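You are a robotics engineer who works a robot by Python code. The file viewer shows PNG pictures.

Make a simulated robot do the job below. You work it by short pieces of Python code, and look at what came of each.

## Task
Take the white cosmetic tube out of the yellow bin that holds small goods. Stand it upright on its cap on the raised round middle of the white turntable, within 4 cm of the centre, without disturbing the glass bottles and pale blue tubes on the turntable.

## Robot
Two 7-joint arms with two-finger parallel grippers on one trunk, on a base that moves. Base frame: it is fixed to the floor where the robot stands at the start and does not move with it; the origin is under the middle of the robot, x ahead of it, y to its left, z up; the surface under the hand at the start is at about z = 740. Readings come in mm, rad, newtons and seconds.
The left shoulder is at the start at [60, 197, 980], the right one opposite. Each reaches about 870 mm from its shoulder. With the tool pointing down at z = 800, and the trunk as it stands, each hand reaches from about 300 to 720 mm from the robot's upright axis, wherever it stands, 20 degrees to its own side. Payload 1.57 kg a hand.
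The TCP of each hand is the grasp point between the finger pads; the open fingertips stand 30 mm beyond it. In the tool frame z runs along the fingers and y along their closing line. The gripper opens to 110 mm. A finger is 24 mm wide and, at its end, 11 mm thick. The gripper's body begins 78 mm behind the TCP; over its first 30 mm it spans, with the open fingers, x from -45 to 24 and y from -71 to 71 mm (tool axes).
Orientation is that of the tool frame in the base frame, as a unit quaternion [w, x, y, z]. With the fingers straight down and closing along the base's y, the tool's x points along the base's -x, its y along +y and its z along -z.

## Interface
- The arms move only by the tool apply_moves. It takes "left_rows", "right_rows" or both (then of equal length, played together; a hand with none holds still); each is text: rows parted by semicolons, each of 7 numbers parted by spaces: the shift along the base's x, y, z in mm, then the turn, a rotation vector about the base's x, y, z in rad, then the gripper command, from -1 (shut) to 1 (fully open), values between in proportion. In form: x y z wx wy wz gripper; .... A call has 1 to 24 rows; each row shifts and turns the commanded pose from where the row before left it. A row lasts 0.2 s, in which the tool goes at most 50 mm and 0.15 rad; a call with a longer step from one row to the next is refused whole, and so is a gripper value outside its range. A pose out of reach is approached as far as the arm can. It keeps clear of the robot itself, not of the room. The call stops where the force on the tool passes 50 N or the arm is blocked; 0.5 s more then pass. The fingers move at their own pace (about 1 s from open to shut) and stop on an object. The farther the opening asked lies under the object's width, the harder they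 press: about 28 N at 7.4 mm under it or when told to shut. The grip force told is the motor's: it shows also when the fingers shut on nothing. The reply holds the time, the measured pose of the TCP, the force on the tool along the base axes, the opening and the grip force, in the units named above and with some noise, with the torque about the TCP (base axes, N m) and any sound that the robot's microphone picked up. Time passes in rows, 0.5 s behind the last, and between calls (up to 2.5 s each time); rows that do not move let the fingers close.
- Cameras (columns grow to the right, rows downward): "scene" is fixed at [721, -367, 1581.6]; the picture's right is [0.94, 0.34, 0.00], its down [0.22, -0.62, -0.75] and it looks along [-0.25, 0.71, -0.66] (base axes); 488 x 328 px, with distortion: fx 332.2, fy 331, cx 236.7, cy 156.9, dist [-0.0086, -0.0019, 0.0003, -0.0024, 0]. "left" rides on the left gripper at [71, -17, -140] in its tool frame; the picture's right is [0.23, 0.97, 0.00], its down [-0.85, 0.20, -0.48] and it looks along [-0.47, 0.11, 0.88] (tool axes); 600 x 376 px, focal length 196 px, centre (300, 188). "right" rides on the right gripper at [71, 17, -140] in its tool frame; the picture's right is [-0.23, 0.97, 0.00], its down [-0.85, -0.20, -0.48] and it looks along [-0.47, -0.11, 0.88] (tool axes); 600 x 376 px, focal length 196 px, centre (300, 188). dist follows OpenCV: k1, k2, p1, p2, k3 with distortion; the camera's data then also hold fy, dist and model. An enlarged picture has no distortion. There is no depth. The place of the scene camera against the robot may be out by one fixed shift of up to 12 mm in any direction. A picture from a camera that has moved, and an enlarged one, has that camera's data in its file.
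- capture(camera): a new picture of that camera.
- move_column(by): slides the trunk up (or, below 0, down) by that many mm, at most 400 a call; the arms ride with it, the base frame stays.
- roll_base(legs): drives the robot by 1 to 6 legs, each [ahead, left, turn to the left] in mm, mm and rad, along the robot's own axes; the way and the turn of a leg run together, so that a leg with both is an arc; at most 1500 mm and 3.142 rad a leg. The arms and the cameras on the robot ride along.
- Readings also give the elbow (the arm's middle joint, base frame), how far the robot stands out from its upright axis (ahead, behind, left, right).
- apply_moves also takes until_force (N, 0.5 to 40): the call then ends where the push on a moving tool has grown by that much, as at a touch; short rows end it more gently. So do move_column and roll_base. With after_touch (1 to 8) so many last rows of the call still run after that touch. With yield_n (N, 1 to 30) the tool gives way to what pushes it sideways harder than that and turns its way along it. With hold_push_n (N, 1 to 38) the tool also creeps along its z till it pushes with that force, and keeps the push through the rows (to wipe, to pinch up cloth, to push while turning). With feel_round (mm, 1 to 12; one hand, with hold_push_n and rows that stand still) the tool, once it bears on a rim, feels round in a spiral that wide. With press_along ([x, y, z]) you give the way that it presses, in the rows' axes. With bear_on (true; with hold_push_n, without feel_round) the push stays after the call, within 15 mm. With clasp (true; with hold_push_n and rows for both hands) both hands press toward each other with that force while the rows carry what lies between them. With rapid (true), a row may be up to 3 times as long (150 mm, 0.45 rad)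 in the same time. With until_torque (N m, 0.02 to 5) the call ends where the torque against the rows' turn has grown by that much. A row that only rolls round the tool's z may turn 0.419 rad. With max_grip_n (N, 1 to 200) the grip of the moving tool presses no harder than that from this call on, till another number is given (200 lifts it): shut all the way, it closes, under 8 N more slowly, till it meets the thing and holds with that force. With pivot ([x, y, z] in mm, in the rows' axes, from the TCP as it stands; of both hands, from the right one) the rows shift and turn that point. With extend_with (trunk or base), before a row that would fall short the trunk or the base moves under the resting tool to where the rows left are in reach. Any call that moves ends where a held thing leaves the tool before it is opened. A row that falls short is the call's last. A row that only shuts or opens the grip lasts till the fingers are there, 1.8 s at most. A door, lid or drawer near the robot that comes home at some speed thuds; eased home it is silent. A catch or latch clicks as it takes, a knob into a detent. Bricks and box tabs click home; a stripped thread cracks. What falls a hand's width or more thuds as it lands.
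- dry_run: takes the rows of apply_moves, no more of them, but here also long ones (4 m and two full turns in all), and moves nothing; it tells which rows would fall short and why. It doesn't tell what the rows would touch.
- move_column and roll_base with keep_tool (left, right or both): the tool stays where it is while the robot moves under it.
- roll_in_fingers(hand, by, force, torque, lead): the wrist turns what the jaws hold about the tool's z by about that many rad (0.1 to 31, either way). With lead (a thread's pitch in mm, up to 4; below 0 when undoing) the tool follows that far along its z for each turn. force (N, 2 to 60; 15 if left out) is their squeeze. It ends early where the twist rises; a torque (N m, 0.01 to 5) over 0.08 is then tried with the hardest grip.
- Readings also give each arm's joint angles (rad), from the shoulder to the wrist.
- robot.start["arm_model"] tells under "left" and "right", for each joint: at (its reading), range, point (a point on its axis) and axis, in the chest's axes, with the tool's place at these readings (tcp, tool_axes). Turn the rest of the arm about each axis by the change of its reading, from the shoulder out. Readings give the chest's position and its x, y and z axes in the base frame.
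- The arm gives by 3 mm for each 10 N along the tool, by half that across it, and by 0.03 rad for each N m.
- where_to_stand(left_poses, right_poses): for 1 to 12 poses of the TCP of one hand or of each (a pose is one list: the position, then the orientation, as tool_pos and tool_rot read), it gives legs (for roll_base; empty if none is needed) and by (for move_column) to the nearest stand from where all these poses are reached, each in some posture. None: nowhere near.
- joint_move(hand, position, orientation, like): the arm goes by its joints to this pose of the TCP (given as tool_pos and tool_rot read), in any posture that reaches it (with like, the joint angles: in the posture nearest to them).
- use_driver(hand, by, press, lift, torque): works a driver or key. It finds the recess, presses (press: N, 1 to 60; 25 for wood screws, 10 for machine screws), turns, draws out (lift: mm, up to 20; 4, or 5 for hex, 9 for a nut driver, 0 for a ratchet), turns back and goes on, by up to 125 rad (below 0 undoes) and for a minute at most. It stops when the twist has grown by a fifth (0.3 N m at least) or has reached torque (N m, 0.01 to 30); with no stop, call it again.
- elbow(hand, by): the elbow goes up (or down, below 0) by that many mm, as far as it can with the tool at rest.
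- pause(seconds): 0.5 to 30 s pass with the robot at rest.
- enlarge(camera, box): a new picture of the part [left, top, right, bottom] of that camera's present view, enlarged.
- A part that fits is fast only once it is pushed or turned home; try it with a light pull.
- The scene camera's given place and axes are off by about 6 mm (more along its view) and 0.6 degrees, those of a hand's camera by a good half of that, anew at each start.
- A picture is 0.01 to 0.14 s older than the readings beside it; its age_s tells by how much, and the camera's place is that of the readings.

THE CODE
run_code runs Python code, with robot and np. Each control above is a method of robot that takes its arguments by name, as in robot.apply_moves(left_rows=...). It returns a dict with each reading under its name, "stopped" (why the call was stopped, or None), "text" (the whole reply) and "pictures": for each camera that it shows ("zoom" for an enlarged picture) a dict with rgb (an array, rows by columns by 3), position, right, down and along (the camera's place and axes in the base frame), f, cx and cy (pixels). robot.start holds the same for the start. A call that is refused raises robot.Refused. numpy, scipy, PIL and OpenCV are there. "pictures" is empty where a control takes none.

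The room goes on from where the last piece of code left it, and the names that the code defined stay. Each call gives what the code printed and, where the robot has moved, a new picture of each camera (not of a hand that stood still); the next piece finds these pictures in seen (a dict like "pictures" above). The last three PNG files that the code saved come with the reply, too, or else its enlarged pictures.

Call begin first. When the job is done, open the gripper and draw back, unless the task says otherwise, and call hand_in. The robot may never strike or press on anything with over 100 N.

Request:
begin()

```text
The code runs in /workdir/runs/start0.
clock: 0.0
left_tool_pos: [485.0, 314.6, 1069.8]
left_tool_rot: [-0.001, 0.0, 1.0, 0.0]
left_force: [0.4, 0.2, 0.1]
left_torque: [0.03, 0.03, 0.01]
left_opening: 110.0
left_gripper_force: 0.1
left_joint angles: [0.213, 0.321, -0.082, 1.201, 0.026, 1.62, -0.29]
left_elbow: [186.6, 230.3, 1263.7]
right_tool_pos: [367.3, -100.6, 1079.1]
right_tool_rot: [-0.001, 0.0, 1.0, -0.001]
right_force: [-0.5, -0.9, 0.0]
right_torque: [0.0, 0.0, 0.01]
right_opening: 110.0
right_gripper_force: 0.1
right_joint angles: [-0.239, -0.08, 0.063, 1.667, 0.005, 1.555, 0.3]
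right_elbow: [70.7, -194.0, 1293.8]
trunk travel left (down, up): [-475.0, 515.0]
robot x, y, heading: [1.5, 0.2, -0.001]
stands out: [531.0, 289.0, 386.0, 278.0]
chest position: [1.5, 0.9, 979.1]
chest axes: [[1.0, 0.0, -0.0017], [0.0, 1.0, -0.0006], [0.0017, 0.0006, 1.0]]
at 0 s; pictures: scene, right, left
```

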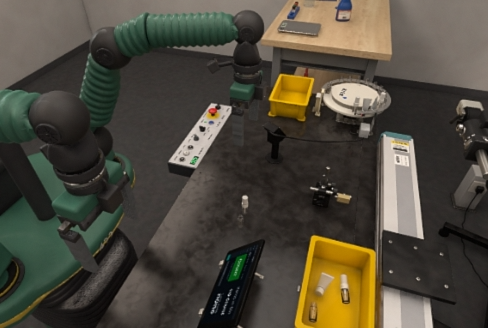

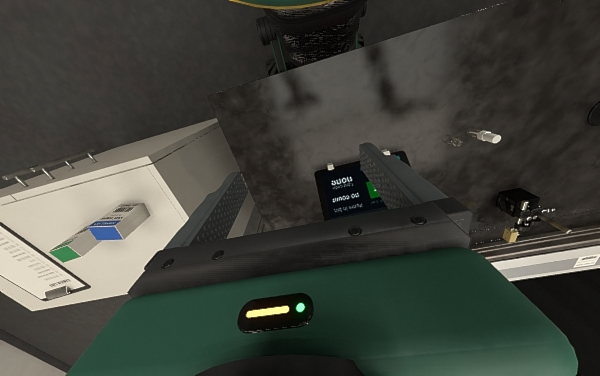

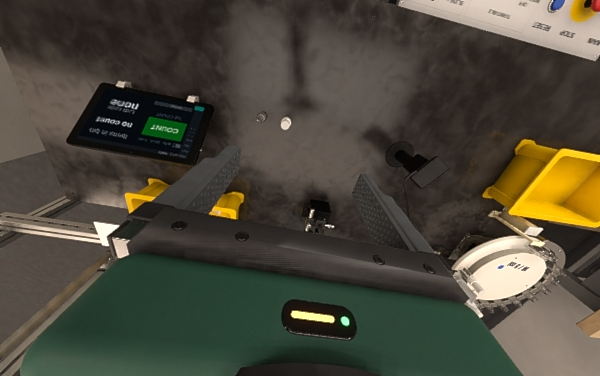

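```python
from PIL import Image
def save(p,name,scale=1):
    im=Image.fromarray(np.asarray(p['rgb']).astype(np.uint8))
    if scale!=1: im=im.resize((int(im.width*scale),int(im.height*scale)),Image.LANCZOS)
    im.save(name)
print(robot.start.keys())
print({k:v for k,v in robot.start['pictures']['scene'].items() if k!='rgb'})
r=robot.enlarge(camera='scene',box=[285,225,395,328]); save(r['pictures']['zoom'],'a.png'); print({k:v for k,v in r['pictures']['zoom'].items() if k!='rgb'}, r['pictures']['zoom']['rgb'].shape)
r=robot.enlarge(camera='scene',box=[305,65,405,145]); save(r['pictures']['zoom'],'b.png')
r=robot.enlarge(camera='scene',box=[200,120,380,240]); save(r['pictures']['zoom'],'c.png')
print(robot.start['arm_model'])
```

```text
dict_keys(['stopped', 'text', 'clock', 'left_tool_pos', 'left_tool_rot', 'left_force', 'left_torque', 'left_opening', 'left_gripper_force', 'left_joint angles', 'left_elbow', 'right_tool_pos', 'right_tool_rot', 'right_force', 'right_torque', 'right_opening', 'right_gripper_force', 'right_joint angles', 'right_elbow', 'trunk travel left (down, up)', 'robot x, y, heading', 'stands out', 'chest position', 'chest axes', 'pictures', 'arm_model'])
{'position': array([ 721. , -367. , 1581.6]), 'right': array([0.9416, 0.3368, 0.    ]), 'down': array([ 0.2216, -0.6195, -0.7531]), 'along': array([-0.2537,  0.7091, -0.6579]), 'f': 332.2, 'cx': 236.7, 'cy': 156.9, 'fy': 331.0, 'dist': array([-0.0086, -0.0019,  0.0003, -0.0024,  0.    ]), 'model': 'radial', 'age_s': 0.109}
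{'position': array([ 721. , -367. , 1581.6]), 'right': array([0.9416, 0.3368, 0.    ]), 'down': array([ 0.2216, -0.6195, -0.7531]), 'along': array([-0.2537,  0.7091, -0.6579]), 'f': 1041.7, 'cx': -82.5, 'cy': -214.6, 'age_s': 0.109} (327, 488, 3)
{'left': {'at': [0.21258, 0.32166, -0.08255, 1.20044, 0.02635, 1.61984, -0.28972], 'range': [[-2.25147, 2.25147], [-0.31416, 2.70526], [-2.56563, 2.56563], [0.03491, 2.56563], [-2.86234, 2.86234], [-2.00713, 2.00713], [-3.00197, 3.00197]], 'point': [[58.5, 196.7, -98.8], [58.3, 196.6, 1.2], [87.0, 202.8, 89.6], [186.0, 227.1, 284.9], [279.3, 253.9, 325.4], [480.7, 313.9, 336.3], [480.8, 314.0, 266.3]], 'axis': [[-0.0017, -0.0006, 1.0], [-0.211, 0.9775, 0.0002], [-0.3075, -0.0662, -0.9493], [-0.2868, 0.9576, 0.0262], [-0.9571, -0.2853, -0.0515], [-0.2856, 0.9583, -0.0001], [-0.0024, -0.0006, 1.0]], 'slides': [False, False, False, False, False, False, False], 'tcp': [481.2, 314.1, 93.3], 'tool_axes': [[-1.0, 0.0001, -0.0024], [0.0001, 1.0, 0.0006], [0.0024, 0.0006, -1.0]]}, 'right': {'at': [-0.23824, -0.08011, 0.06283, 1.66644, 0.00506, 1.55422, 0.30089], 'range': [[-2.25147, 2.25147], [-0.31416, 2.70526], [-2.56563, 2.56563], [0.03491, 2.56563], [-2.86234, 2.86234], [-2.00713, 2.00713], [-3.00197, 3.00197]], 'point': [[58.5, -197.7, -99.1], [58.3, -197.8, 0.9], [50.9, -199.6, 93.8], [67.5, -193.3, 313.4], [162.4, -163.7, 347.5], [363.3, -101.3, 344.6], [363.5, -101.3, 274.6]], 'axis': [[0.0017, 0.0006, -1.0], [-0.236, 0.9717, 0.0002], [-0.0794, -0.0195, 0.9967], [-0.2964, 0.955, -0.005], [0.955, 0.2963, -0.014], [-0.2964, 0.9551, 0.0001], [0.0023, 0.0009, -1.0]], 'slides': [False, False, False, False, False, False, False], 'tcp': [363.9, -101.1, 101.6], 'tool_axes': [[-1.0, 0.0, -0.0023], [0.0, 1.0, 0.0009], [0.0023, 0.0009, -1.0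]]}}
at 0 s; pictures: a.png, b.png, c.png
```

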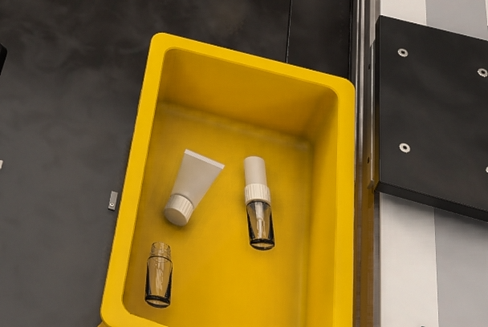

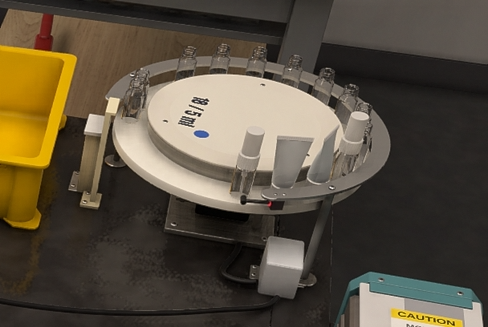

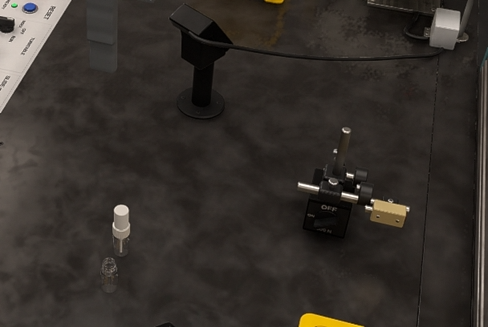

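```python
import cv2
from scipy.spatial.transform import Rotation as Rot
def ray(p,u,v):
    fy=p.get('fy',p['f'])
    if p.get('dist') is not None and 'dist' in p:
        K=np.array([[p['f'],0,p['cx']],[0,fy,p['cy']],[0,0,1]])
        x,y=cv2.undistortPoints(np.array([[[u,v]]],float),K,np.array(p['dist'])).ravel()
    else:
        x=(u-p['cx'])/p['f']; y=(v-p['cy'])/fy
    d=x*np.array(p['right'])+y*np.array(p['down'])+np.array(p['along'])
    return np.array(p['position'],float), d/np.linalg.norm(d)
def onz(p,u,v,z):
    o,d=ray(p,u,v); return o+d*(z-o[2])/d[2]
def proj(p,X):
    d=np.array(X,float)-np.array(p['position'])
    z=d@p['along']; return np.array([p['cx']+p['f']*(d@p['right'])/z, p['cy']+p.get('fy',p['f'])*(d@p['down'])/z])
def tri(obs):
    A=np.zeros((3,3));b=np.zeros(3)
    rs=[ray(*o) for o in obs]
    for o,d in rs:
        M=np.eye(3)-np.outer(d,d);A+=M;b+=M@o
    X=np.linalg.solve(A,b)
    return X,[round(float(np.linalg.norm(np.cross(X-o,d))),1) for o,d in rs]
np.set_printoptions(precision=1,suppress=True)
S=robot.start['pictures']['scene'];L=robot.start['pictures']['left'];R=robot.start['pictures']['right']
for n,(u,v),z in [('tube',(324,283),750),('binTL',(311,236),830),('binTR',(376,250),830),('binBL',(296,326),830),('tt',(354,96),850),('tt',(354,96),820),('mag',(321,203),740),('bott',(245,213),740),('post',(275,156),740)]:
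    print(n,onz(S,u,v,z))
print(tri([(S,245,197),(L,286,122),(R,497,138)]))
print(tri([(S,343,100),(L,501,267)]))
print(tri([(S,275,156),(L,401,155)]))
```

```text
tube [791.  126.7 750. ]
binTL [730.5 203.6 830. ]
binTR [898.8 216.8 830. ]
binBL [742.  -41.4 830. ]
tt [776.4 962.6 850. ]
tt [ 778.7 1017.1  820. ]
mag [739.5 414.4 740. ]
bott [514.7 289.2 740. ]
post [534.1 595.  740. ]
(array([497.4, 295.6, 803.7]), [13.3, 10.7, 6.8])
(array([736.1, 959.4, 825.5]), [1.6, 1.6])
(array([525.4, 596.5, 728.5]), [10.6, 10.6])
at 0 s; pictures: none, as the robot has not moved
```

```python
st=dict(robot.start)
def upd(r):
    global st
    for k,v in r.items():
        if k not in('pictures',): st[k]=v
    return r
def q2R(q): return Rot.from_quat([q[1],q[2],q[3],q[0]])
def R2q(R): 
    x,y,z,w=R.as_quat(); return [w,x,y,z]
def pose(h): return np.array(st[h+'_tool_pos'],float), q2R(st[h+'_tool_rot'])
grip={'left':1.0,'right':1.0}
def mkrows(h,pos=None,R=None,g=None,step=40,astep=0.12,frm=None,n=None):
    p0,R0=frm if frm is not None else pose(h)
    if pos is None: pos=p0
    if R is None: R=R0
    if g is None: g=grip[h]
    d=np.array(pos,float)-p0; w=(R*R0.inv()).as_rotvec()
    if n is None: n=max(1,int(np.ceil(max(np.linalg.norm(d)/step,np.linalg.norm(w)/astep))))
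    return [list(d/n)+list(w/n)+[g]]*n
def txt(rows): return '; '.join(' '.join('%.4f'%x for x in r) for r in rows)
def show(r,h):
    p,R=pose(h)
    print(h,'pos',p,'z',np.round(R.apply([0,0,1]),3).tolist(),'y',np.round(R.apply([0,1,0]),3).tolist(),'F',st[h+'_force'],'open',st[h+'_opening'],'gf',st[h+'_gripper_force'],'stopped',r.get('stopped'))
    print('  q',st[h+'_joint angles'],'elbow',st[h+'_elbow'],'base',st['robot x, y, heading'],'chest',st['chest position'])
def go(h,pos=None,R=None,g=None,step=40,astep=0.12,quiet=False,**kw):
    rows=mkrows(h,pos,R,g,step,astep)
    if g is not None: grip[h]=g
    for i in range(0,len(rows),24):
        r=upd(robot.apply_moves(**{h+'_rows':txt(rows[i:i+24])},**kw))
        if r['stopped']: break
    if not quiet: show(r,h)
    return r
def dry(h,pos=None,R=None,n=8):
    r=robot.dry_run(**{h+'_rows':txt(mkrows(h,pos,R,n=n))}); print(r['text']); return r
DOWN=q2R([0,0,1,0])
def RZ(a): return Rot.from_euler('z',a,degrees=True)
def RY(a): return Rot.from_euler('y',a,degrees=True)
def RX(a): return Rot.from_euler('x',a,degrees=True)
dry('left',[740,150,1000],RY(-25)*DOWN)
dry('left',[790,127,760],DOWN)
print(robot.where_to_stand(left_poses=[[790,127,760,0,0,1,0],[790,127,950,0,0,1,0]])['text'])
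print(robot.where_to_stand(right_poses=[[790,127,760,0,0,1,0],[790,127,950,0,0,1,0]])['text'])
```

```text
every row is in reach
left hand would fall short: row 5, 6, 7, 8 (row 5: the arm is stretched; short by 9.0 mm and 0.0 rad; no clear posture reaches the last pose from here; it does with the base 200.0 mm ahead and 0.0 to the left; with extend_with the robot looks for a place from which the rows are in reach)
legs: None
by: None
legs: None
by: None
at 0 s; pictures: scene
```

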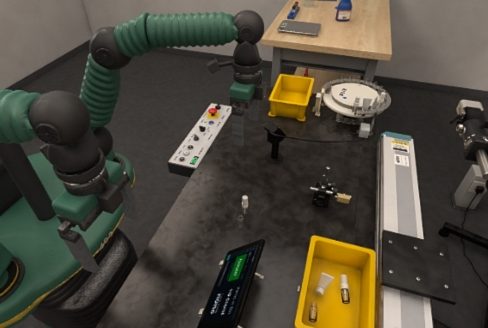

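```python
r=go('left',[740,150,1020],RY(-25)*DOWN)
```

```text
left pos [ 721.8  159.4 1023.2] z [0.401, 0.002, -0.916] y [-0.002, 1.0, 0.002] F [0.4, -0.2, 0.9] open 110.0 gf 0.0 stopped None
  q [-0.08, 1.004, -0.086, 0.251, 0.051, 1.473, 0.058] elbow [339.1, 176.3, 1113.9] base [1.5, 0.2, -0.001] chest [1.3, 0.5, 979.2]
at 2 s; pictures: scene, left
```

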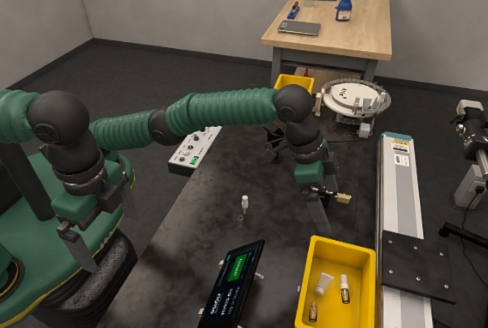

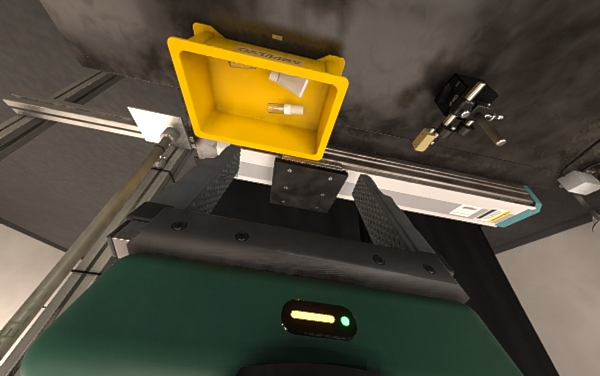

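```python
print(r['text'])
r=upd(robot.pause(seconds=0.5)); show(r,'left')
z=robot.enlarge(camera='left',box=[160,15,360,165])['pictures']['zoom']; save(z,'a.png',1.5); Z1=z; print(z['rgb'].shape)
z=robot.enlarge(camera='left',box=[220,50,320,120])['pictures']['zoom']; save(z,'b.png',1.5); Z2=z
z=robot.enlarge(camera='scene',box=[300,260,366,328])['pictures']['zoom']; save(z,'c.png',2); Z3=z; print(z['rgb'].shape)
```

```text
clock: 2.2
left_tool_pos: [721.8, 159.4, 1023.2]
left_tool_rot: [0.205, -0.001, 0.979, 0.001]
left_force: [0.4, -0.2, 0.9]
left_torque: [0.0, -0.03, 0.0]
left_opening: 110.0
left_gripper_force: 0.0
left_joint angles: [-0.08, 1.004, -0.086, 0.251, 0.051, 1.473, 0.058]
left_elbow: [339.1, 176.3, 1113.9]
left hand out of reach, approached as far as the arm can: row 8 (row 8: the arm is stretched; short by 20.0 mm and 0.017 rad)
right_tool_pos: [366.7, -99.2, 1078.9]
right_tool_rot: [0.0, 0.0, 1.0, -0.001]
right_force: [0.0, 0.4, -0.3]
right_torque: [0.02, -0.01, 0.01]
right_opening: 110.0
right_gripper_force: 0.1
right_joint angles: [-0.239, -0.082, 0.065, 1.669, 0.005, 1.555, 0.302]
right_elbow: [68.5, -195.6, 1294.2]
left joints allow a turn about the tool's z of: [3.142, -2.967]
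trunk travel left (down, up): [-475.0, 515.0]
robot x, y, heading: [1.5, 0.2, -0.001]
stands out: [746.0, 289.0, 270.0, 278.0]
chest position: [1.3, 0.5, 979.2]
chest axes: [[1.0, -0.0001, -0.0014], [0.0001, 1.0, -0.0002], [0.0014, 0.0002, 1.0]]
left pos [ 722.4  160.1 1021.9] z [0.401, 0.002, -0.916] y [-0.002, 1.0, 0.002] F [-0.3, -0.1, 0.0] open 110.0 gf 0.0 stopped None
  q [-0.079, 1.007, -0.086, 0.248, 0.051, 1.473, 0.058] elbow [343.0, 179.3, 1115.0] base [1.5, 0.2, -0.001] chest [1.8, 0.4, 979.2]
(376, 600, 3)
(327, 488, 3)
at 3 s; pictures: scene, a.png, b.png, c.png
```

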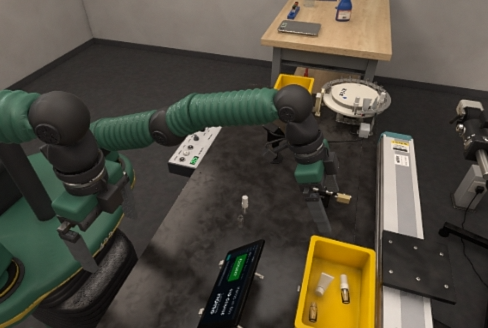

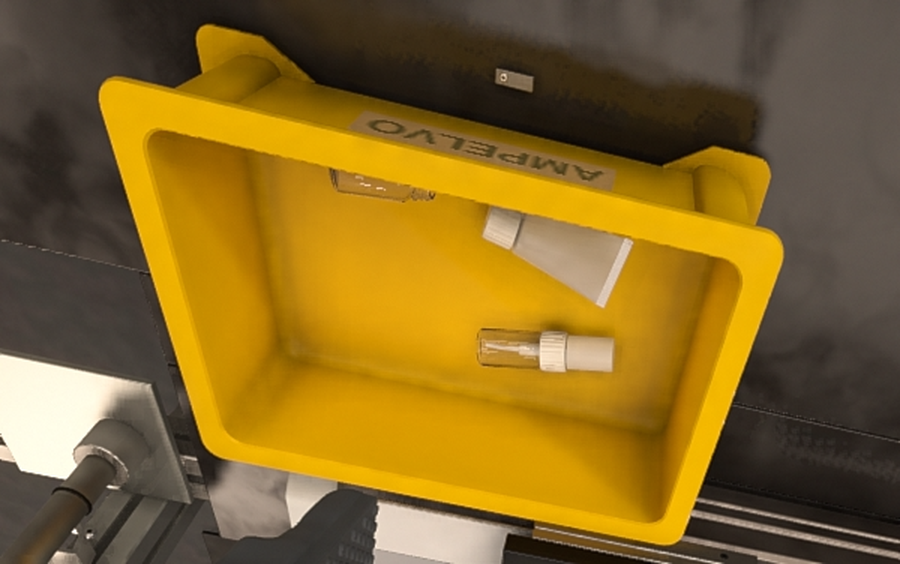

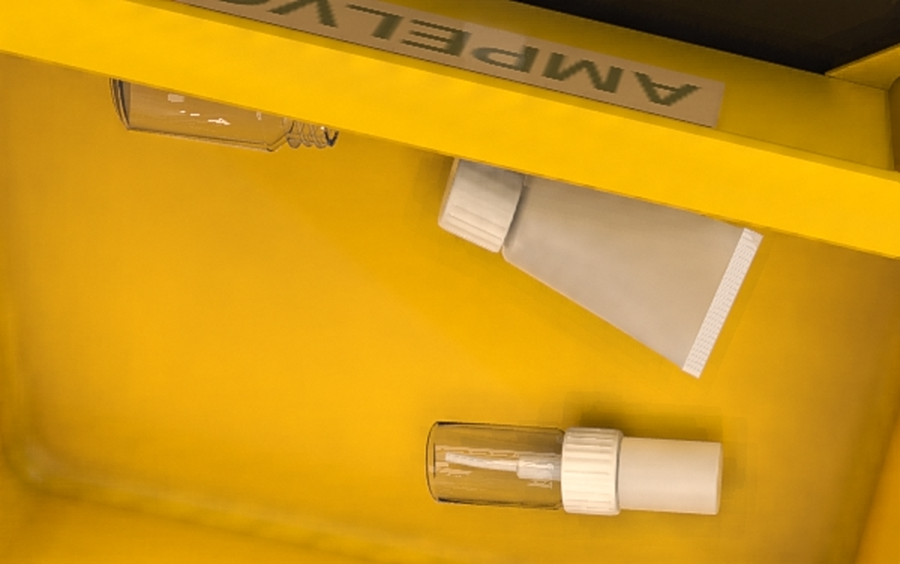

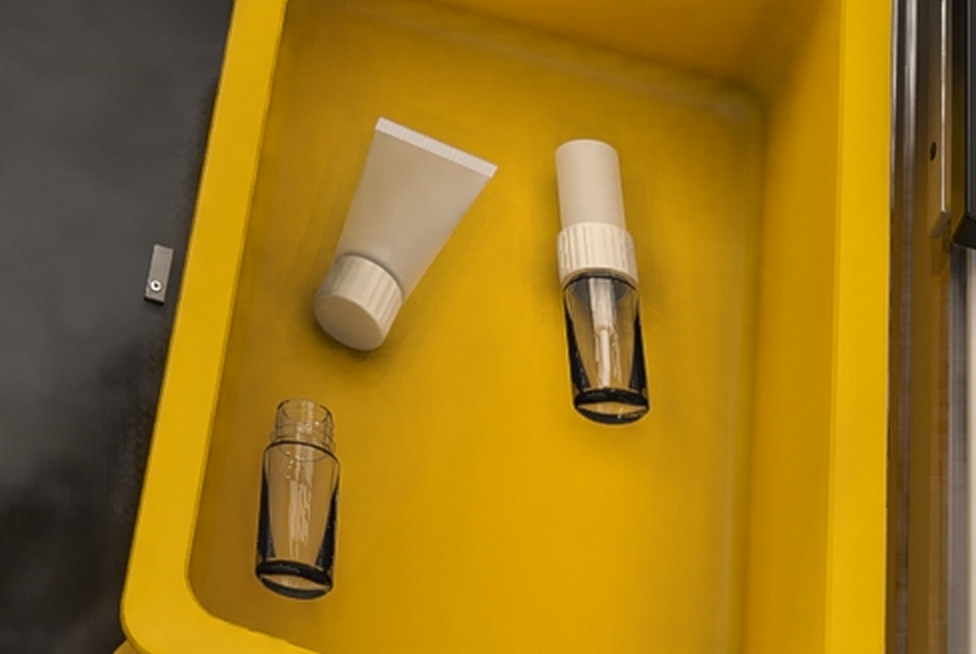

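```python
def P(p,u,v,s): return (p,(u+0.5)/s-0.5,(v+0.5)/s-0.5)
print('tail near',tri([P(Z2,762,236,1.5),P(Z3,380,118,2)]))
print('tail far',tri([P(Z2,699,378,1.5),P(Z3,497,167,2)]))
print('spray top',tri([P(Z2,720,478,1.5),P(Z3,587,152,2)]))
print('spray bot',tri([P(Z2,430,462,1.5),P(Z3,611,400,2)]))
print('clip',tri([P(Z1,504,77,1.5),P(Z3,156,286,2)]))
print('bin in near -y',tri([P(Z1,150,135,1.5),P(Z3,195,605,2)]))
S2=seen['scene']
A=robot.enlarge(camera='scene',box=[285,225,395,328])['pictures']['zoom']
print('bin out near +y',tri([P(Z1,778,235,1.5),(A,155,35)]))
print('bin out far +y',tri([P(Z1,678,540,1.5),(A,352,83)]))
print('bin in near +y',tri([P(Z1,738,265,1.5),(A,168,50)]))
print('bin in far +y',tri([P(Z1,660,518,1.5),(A,334,92)]))
for z in(755,760,770): print(z,'cap',onz(*P(Z3,350,318,2),z),onz(*P(Z2,448,190,1.5),z))
```

```text
tail near (array([774.4, 163.2, 728.2]), [9.6, 9.6])
tail far (array([808.8, 156. , 732.8]), [9.1, 9.1])
spray top (array([832.5, 167.5, 734.9]), [9.3, 9.3])
spray bot (array([844.6,  92.3, 741.9]), [9.6, 9.6])
clip (array([721.6,  90.4, 731.6]), [10.1, 10.1])
bin in near -y (array([746.2, -27.9, 814.9]), [8.9, 8.9])
bin out near +y (array([726.2, 216.7, 803.5]), [10.1, 10.1])
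bin out far +y (array([897.6, 227.6, 799.1]), [7.5, 7.5])
bin in near +y (array([740.3, 205. , 803.8]), [9.4, 9.4])
bin in far +y (array([883. , 212.3, 800.7]), [7.6, 7.6])
755 cap [781.8  91.2 755. ] [761.9  88.4 755. ]
760 cap [781.4  88.4 760. ] [759.7  89.2 760. ]
770 cap [780.7  82.9 770. ] [755.3  90.7 770. ]
at 3 s; pictures: 017_zoom.png
```

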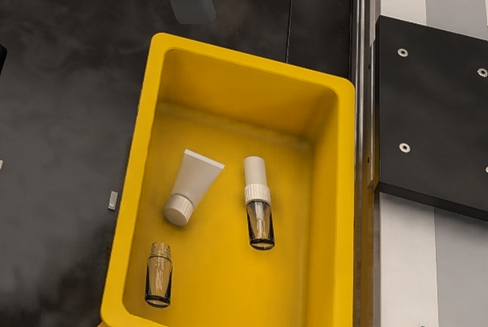

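```python
print(onz(R,213,93,740),onz(R,400,36,740),onz(R,530,0,740),onz(R,262,230,740))
print(onz(S,100,325,740),onz(S,150,243,740),onz(S,193,175,740))
print('panel',onz(S,169,162,780),onz(S,192,170,800),onz(S,211,102,780),onz(S,232,107,800))
print(tri([(S,192,169),(L,400,5)]),tri([(S,232,107),(L,598,58)]))
save(robot.enlarge(camera='scene',box=[0,140,240,328])['pictures']['zoom'],'a.png',2)
save(robot.enlarge(camera='right',box=[130,0,470,170])['pictures']['zoom'],'b.png',1.5)
save(robot.capture(camera='scene')['pictures']['scene'],'c.png',2.5)
```

```text
[ 272.5 -275.3  740. ] [262.6 125.5 740. ] [262.4 356.9 740. ] [ 668.1 -293.6  740. ]
[ 294.  -160.4  740. ] [285.8  86.7 740. ] [281.2 392.6 740. ]
panel [191.8 388.5 780. ] [298.7 359.6 800. ] [174.7 814.9 780. ] [289.7 778.5 800. ]
(array([240.9, 460.5, 697.1]), [0.2, 0.2]) (array([219.9, 949.7, 679. ]), [5.6, 5.6])
at 3 s; pictures: a.png, b.png, c.png
```

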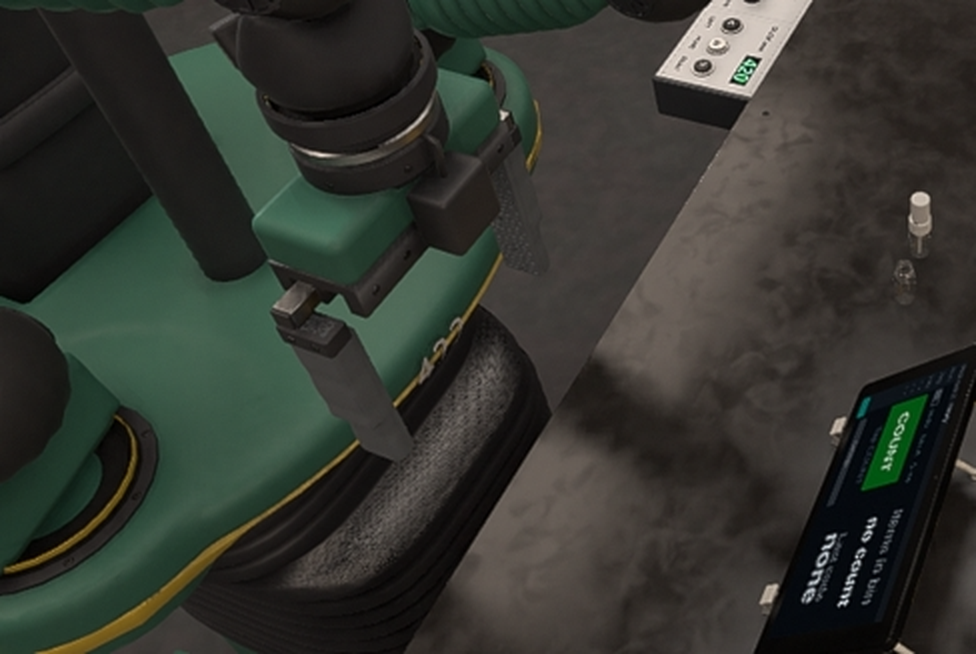

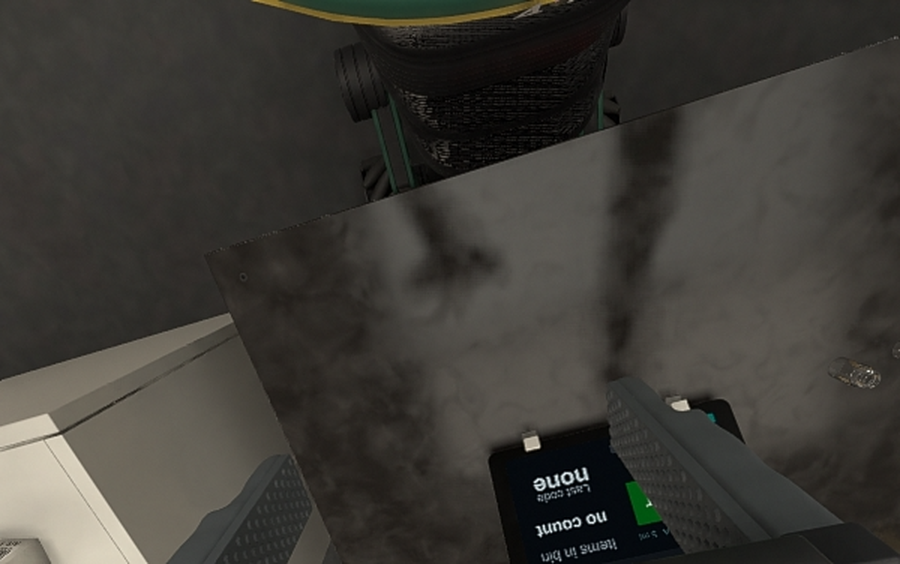

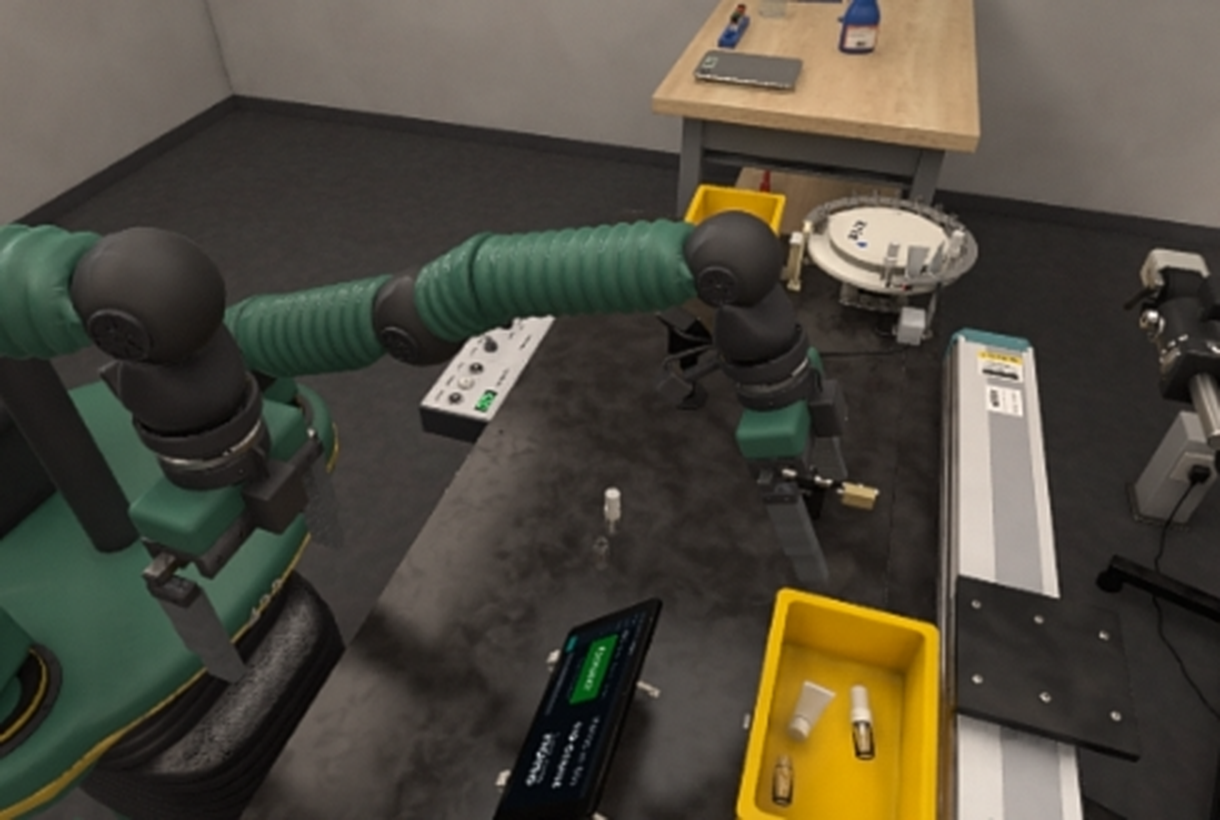

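```python
from scipy.optimize import least_squares
AM=robot.start['arm_model']
def fk(h,q,chest=None,yaw=None,pts=False):
    m=AM[h]; Rm=np.eye(3); t=np.zeros(3); P_=[]
    for i in range(7):
        ax=np.array(m['axis'][i]);ax/=np.linalg.norm(ax); pt=np.array(m['point'][i])
        P_.append(Rm@pt+t)
        Ri=Rot.from_rotvec(ax*(q[i]-m['at'][i])).as_matrix()
        t=Rm@(pt-Ri@pt)+t; Rm=Rm@Ri
    p=Rm@np.array(m['tcp'])+t; Rt=Rm@np.array(m['tool_axes']).T
    if chest is None: chest=np.array(st['chest position']); C=np.array(st['chest axes']).T
    else: C=RZ(yaw).as_matrix(); chest=np.array(chest)
    out=(C@p+chest, Rot.from_matrix(C@Rt))
    if pts: return out+([C@x+chest for x in P_],)
    return out
print(fk('left',st['left_joint angles'],pts=True))
def ik(h,pos,R,q0,chest=None,yaw=None,margin=0.08,w=1.0):
    rg=np.array(AM[h]['range']); lo=rg[:,0]+margin; hi=rg[:,1]-margin; lo[3]=max(lo[3],0.3)
    q0=np.clip(q0,lo+1e-3,hi-1e-3)
    def f(q):
        p,Rr=fk(h,q,chest,yaw); return np.r_[p-pos,300*(Rr*R.inv()).as_rotvec(),w*(q-q0)]
    s=least_squares(f,q0,bounds=(lo,hi),max_nfev=80); return s.x,np.linalg.norm(s.fun[:6])
def graspR(a,th):
    a=np.array(a,float);a/=np.linalg.norm(a);c,s=np.cos(np.radians(th)),np.sin(np.radians(th));up=np.array([0,0,1.])
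    z=-c*up+s*a; x=-c*a-s*up; return Rot.from_matrix(np.c_[x,np.cross(z,x),z])
a0=np.array([-0.26,-0.96,0])
for th in (0,20,30):
    Rg=graspR(a0,th); zt=Rg.apply([0,0,1]); p=np.array([772,110,755])-20*zt
    for hand in('left','right'):
        r=robot.where_to_stand(**{hand+'_poses':[list(p)+R2q(Rg),list(p+[0,0,120])+R2q(Rg)]}); print(th,hand,r['text'].replace('\n',' '))
for x in (690,700,720,740,760):
    r=robot.where_to_stand(left_poses=[[x,197,760,0,0,1,0]]); print(x,r['text'].replace('\n',' '))
```

```text
(array([ 721.3,  159.7, 1023.7]), Rotation.from_matrix(array([[-0.9, -0. ,  0.4],
                            [-0. ,  1. ,  0. ],
                            [-0.4,  0. , -0.9]])), [array([ 60.1, 197.1, 880.3]), array([ 60.1, 197. , 980.3]), array([ 138.6,  190.8, 1030. ]), array([ 340.9,  177.8, 1116.2]), array([ 423.7,  170.3, 1180.6]), array([ 623.4,  158.9, 1246.2]), array([ 651.6,  159.2, 1182.1])])
0 left legs: None by: None
0 right legs: None by: None
20 left legs: None by: None
20 right legs: None by: None
30 left legs: None by: None
30 right legs: None by: None
690 legs: [[0.0, 150.0, 0.0], [0.0, 0.0, -1.571]] by: 0.0
700 legs: [[0.0, 150.0, 0.0], [0.0, 0.0, -1.571]] by: 0.0
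720 legs: [[0.0, 150.0, 0.0], [0.0, 0.0, -1.571]] by: 0.0
740 legs: None by: None
760 legs: None by: None
at 3 s; pictures: scene
```

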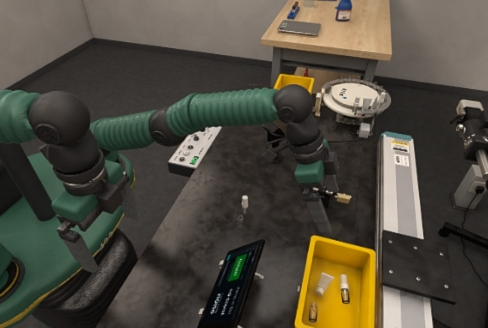

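```python
V={}
r=go('left',[600,330,1060],RZ(20)*RY(-25)*DOWN)
V['v1']=robot.capture(camera='left')['pictures']['left']
Rt=RZ(45)*RY(-50)*DOWN
print(ik('left',np.array([560,720,1060]),Rt,np.array(st['left_joint angles'])))
r=go('left',[560,720,1060],Rt)
print(r['text'])
```

```text
left pos [ 598.4  328.6 1061.5] z [0.399, 0.143, -0.906] y [-0.339, 0.941, -0.001] F [-0.5, 0.0, -0.1] open 110.0 gf 0.0 stopped None
  q [0.091, 0.351, -0.171, 1.265, 0.016, 1.093, 0.103] elbow [196.3, 219.6, 1264.0] base [1.5, 0.2, -0.001] chest [0.7, 0.8, 981.0]
(array([ 0.7,  0.7, -0.2,  0.9,  0.2,  0.7, -0.1]), np.float64(0.005618354676226327))
left pos [ 562.7  724.5 1060.5] z [0.54, 0.537, -0.648] y [-0.706, 0.708, -0.001] F [1.0, -0.2, 0.0] open 110.0 gf 0.1 stopped None
  q [0.702, 0.714, -0.244, 0.895, 0.288, 0.686, -0.169] elbow [232.4, 352.0, 1194.0] base [1.5, 0.3, -0.001] chest [1.2, 1.5, 979.6]
clock: 7.8
left_tool_pos: [562.7, 724.5, 1060.5]
left_tool_rot: [0.388, -0.347, 0.839, 0.16]
left_force: [1.0, -0.2, 0.0]
left_torque: [0.01, -0.01, -0.02]
left_opening: 110.0
left_gripper_force: 0.1
left_joint angles: [0.702, 0.714, -0.244, 0.895, 0.288, 0.686, -0.169]
left_elbow: [232.4, 352.0, 1194.0]
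right_tool_pos: [367.1, -97.1, 1078.1]
right_tool_rot: [-0.001, 0.0, 1.0, -0.001]
right_force: [-0.2, -0.1, 0.0]
right_torque: [0.01, -0.03, 0.03]
right_opening: 110.0
right_gripper_force: 0.0
right_joint angles: [-0.237, -0.082, 0.061, 1.672, 0.005, 1.55, 0.297]
right_elbow: [71.5, -192.7, 1294.6]
left joints allow a turn about the tool's z of: [3.316, -3.491]
trunk travel left (down, up): [-475.0, 515.0]
robot x, y, heading: [1.5, 0.3, -0.001]
stands out: [630.0, 290.0, 792.0, 276.0]
chest position: [1.2, 1.5, 979.6]
chest axes: [[1.0, 0.0, -0.0016], [0.0, 1.0, -0.0026], [0.0016, 0.0026, 1.0]]
at 8 s; pictures: scene, left
```

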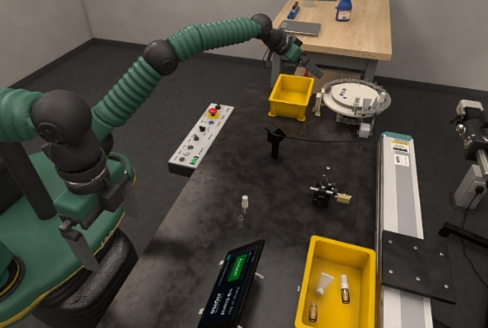

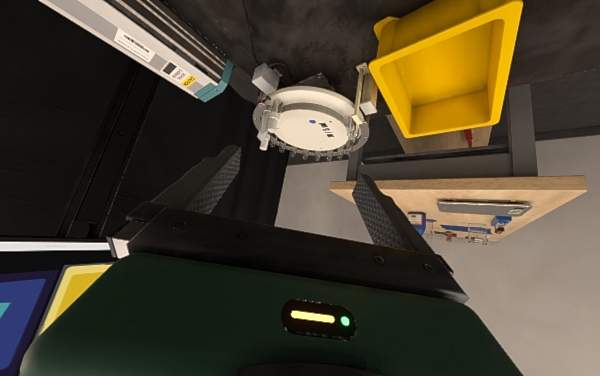

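```python
def zoom(cam,box): return robot.enlarge(camera=cam,box=list(box))['pictures']['zoom']
def zoomat(cam,X,half):
    p=robot.capture(camera=cam)['pictures'][cam]; u,v=proj(p,X); H,W=p['rgb'].shape[:2]
    hv=half*H/W
    u=min(max(u,half),W-half); v=min(max(v,hv),H-hv)
    return zoom(cam,[int(round(u-half)),int(round(v-hv)),int(round(u+half)),int(round(v+hv))])
V['v2']=seen['left']
T1=zoom('left',[235,55,395,170]); save(T1,'a.png',2)
r=go('left',[600,700,1080],RZ(50)*RY(-35)*DOWN)
r=go('left',[470,800,1100],RZ(30)*RY(-45)*DOWN)
V['v3']=robot.capture(camera='left')['pictures']['left']
T2=zoomat('left',[735,950,825],80); save(T2,'b.png',2)
TS=zoom('scene',[312,70,396,140]); save(TS,'c.png',2.4)
```

```text
left pos [ 579.   710.3 1069.9] z [0.462, 0.497, -0.735] y [-0.734, 0.679, -0.002] F [-0.1, -0.5, -0.4] open 110.0 gf 0.0 stopped None
  q [0.724, 1.009, -0.33, 0.236, 0.281, 1.161, 0.023] elbow [264.5, 391.8, 1117.9] base [1.5, 0.2, -0.001] chest [2.6, 1.7, 978.5]
left pos [ 524.1  750.9 1086.3] z [0.542, 0.432, -0.721] y [-0.627, 0.779, -0.005] F [-0.3, 0.6, 0.0] open 110.0 gf 0.0 stopped None
  q [0.904, 0.923, -0.161, 0.358, 0.356, 1.127, -0.302] elbow [221.8, 411.2, 1138.6] base [1.5, 0.2, -0.001] chest [1.3, 2.2, 979.9]
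at 11 s; pictures: scene, left, a.png, b.png, c.png
```

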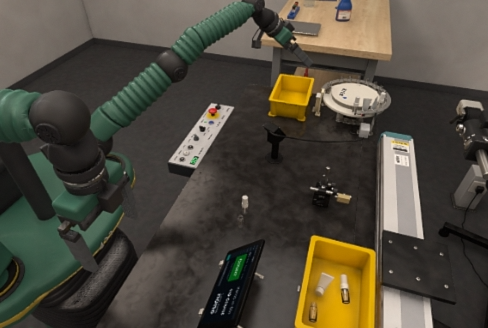

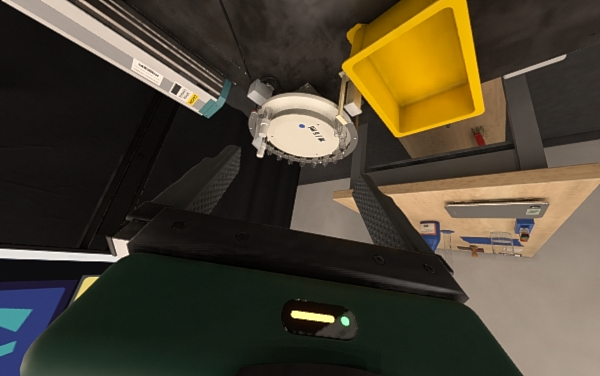

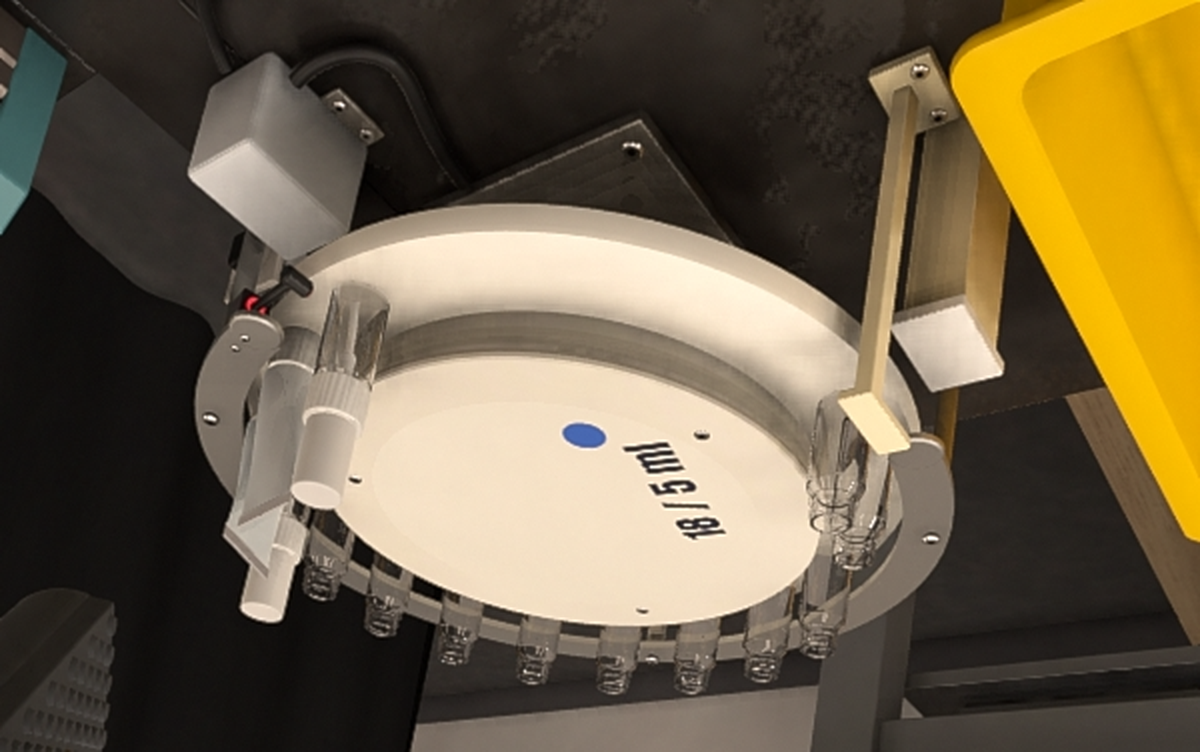

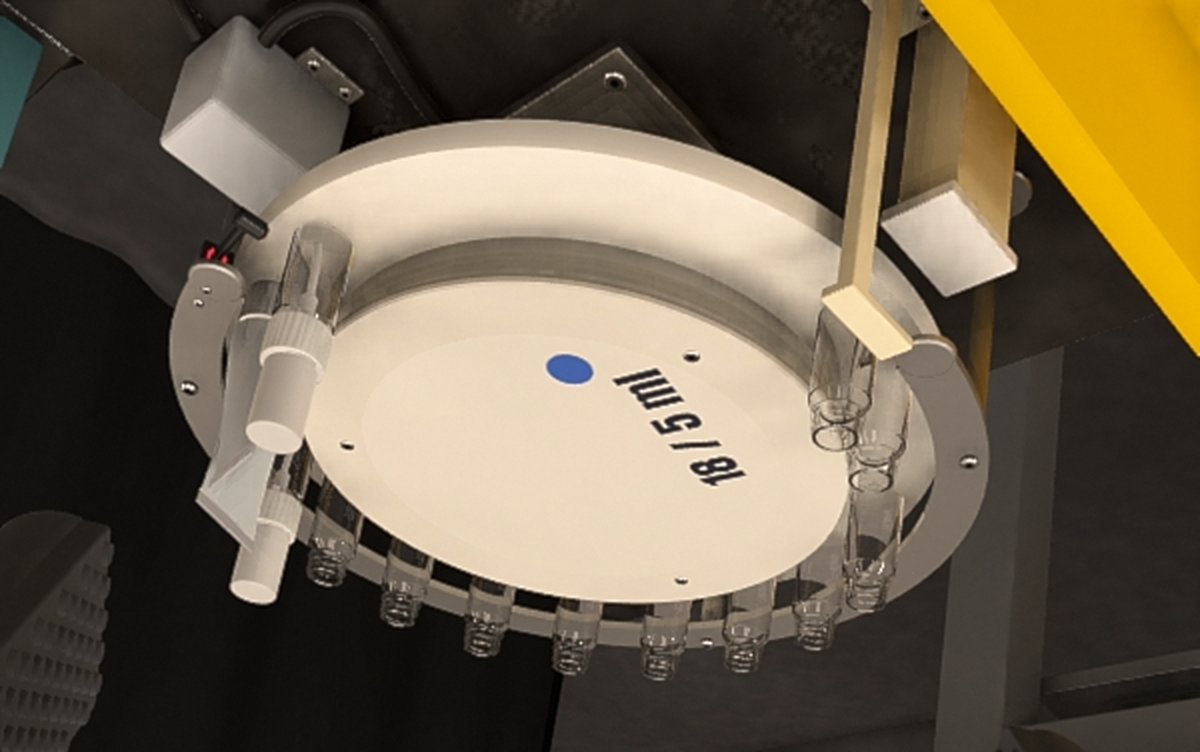

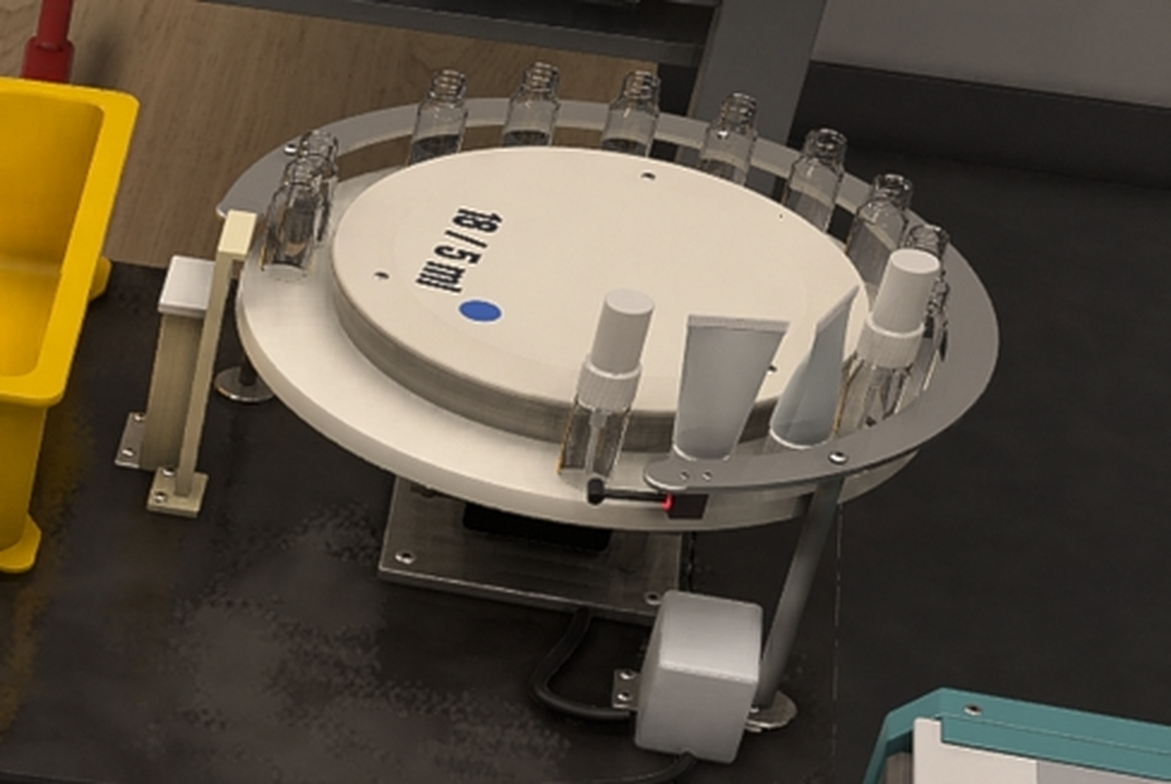

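```python
print([l for l in r['text'].split('\n') if 'reach' in l or 'short' in l or 'stop' in l])
_show=show
def show(r,h):
    _show(r,h)
    for l in r['text'].split('\n'):
        if any(w in l for w in('reach','short','stop','sound','heard','thud','click','touch','bump','left the')): print('  !!',l)
TT={'blue':[(584,435),(569,369),(480,311)],'s1':[(702,435),(692,356),(381,275)],'s2':[(355,479),(347,445),(771,369)],'s3':[(643,609),(682,580),(648,176)],
'plate':[(632,149),(615,80),(405,557)],'spray':[(316,494),(274,436),(629,302)],'spray2':[(263,612),(254,592),(914,262)],'brk':[(874,421),(866,320),(238,231)],'bot1':[(831,518),(835,437),(303,168)],'rail':[(210,418),(189,388),(838,458)]}
for k,(a,b,c) in TT.items():
    print(k,tri([P(T1,*a,2),P(T2,*b,2)]),tri([P(T1,*a,2),P(T2,*b,2),P(TS,*c,2.4)]))
print(T1['position'],T2['position'])
```

```text
['left hand out of reach, approached as far as the arm can: row 3 (row 3: the arm is stretched; short by 33.0 mm and 0.07 rad)']
blue (array([710.2, 910.5, 855.6]), [0.2, 0.2]) (array([736. , 938.4, 837. ]), [5.1, 7.5, 11.0])
s1 (array([672.2, 924.6, 855.5]), [0.1, 0.1]) (array([696.6, 955.9, 835.1]), [5.2, 7.9, 11.3])
s2 (array([812.8, 904.8, 854.8]), [0.1, 0.1]) (array([843.2, 929.1, 839. ]), [4.4, 7.2, 10.7])
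s3 (array([ 760.6, 1036.8,  854. ]), [0.0, 0.0]) (array([ 791.1, 1076.8,  833.9]), [3.7, 7.2, 9.2])
plate (array([703.3, 900.1, 751.4]), [0.2, 0.2]) (array([726.6, 923.8, 729.5]), [7.0, 8.3, 14.5])
spray (array([760.2, 844.7, 904.8]), [0.1, 0.1]) (array([784.7, 863. , 893.6]), [4.1, 6.7, 9.9])
spray2 (array([849.4, 905. , 905.9]), [0.1, 0.1]) (array([880.4, 927.8, 894.1]), [3.3, 6.2, 8.5])
brk (array([616.6, 933.3, 858.1]), [0.2, 0.2]) (array([638.1, 968.8, 835.6]), [6.2, 8.5, 12.5])
bot1 (array([638.1, 955.9, 875.7]), [0.6, 0.6]) (array([658.8, 989.9, 857.2]), [5.5, 7.3, 10.7])
rail (array([842.5, 855.6, 851.6]), [0.2, 0.2]) (array([868.4, 872.1, 840.2]), [4.8, 6.7, 10.9])
[ 465.1  602.9 1095.9] [ 417.3  644.7 1137.9]
at 11 s; pictures: none, as the robot has not moved
```

```python
r=go('left',[380,620,1100],RZ(45)*RY(-25)*DOWN)
r=go('left',[60,640,1050],RZ(90)*DOWN)
V['v4']=robot.capture(camera='left')['pictures']['left']; save(V['v4'],'a.png',2)
r=go('left',[0,620,1000],RZ(90)*RY(25)*DOWN)
V['v5']=robot.capture(camera='left')['pictures']['left']; save(V['v5'],'b.png',2)
```

```text
left pos [ 378.7  621.4 1099.4] z [0.3, 0.298, -0.906] y [-0.703, 0.711, 0.001] F [0.6, 0.2, -0.4] open 110.0 gf 0.0 stopped None
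  q [0.768, 0.281, -0.255, 1.244, 0.171, 1.196, -0.246] elbow [139.1, 285.6, 1272.0] base [1.5, 0.2, -0.001] chest [1.0, 1.7, 979.9]
left pos [  59.9  642.7 1049.6] z [0.001, -0.001, -1.0] y [-1.0, -0.003, -0.001] F [-0.6, 0.2, 0.5] open 110.0 gf 0.1 stopped None
  q [1.176, 0.368, -0.569, 1.255, 0.197, 1.573, -0.14] elbow [98.4, 334.2, 1261.0] base [1.5, 0.2, -0.001] chest [1.6, 2.3, 980.1]
left pos [ -2.1 615.9 998.4] z [0.003, -0.417, -0.909] y [-1.0, -0.003, -0.002] F [0.5, 0.7, 0.1] open 110.0 gf 0.1 stopped None
  q [1.401, 0.674, -0.559, 1.033, 0.208, 1.929, -0.323] elbow [74.1, 414.1, 1203.8] base [1.5, 0.2, -0.001] chest [-0.2, 2.6, 979.3]
at 18 s; pictures: scene, left, a.png, b.png
```

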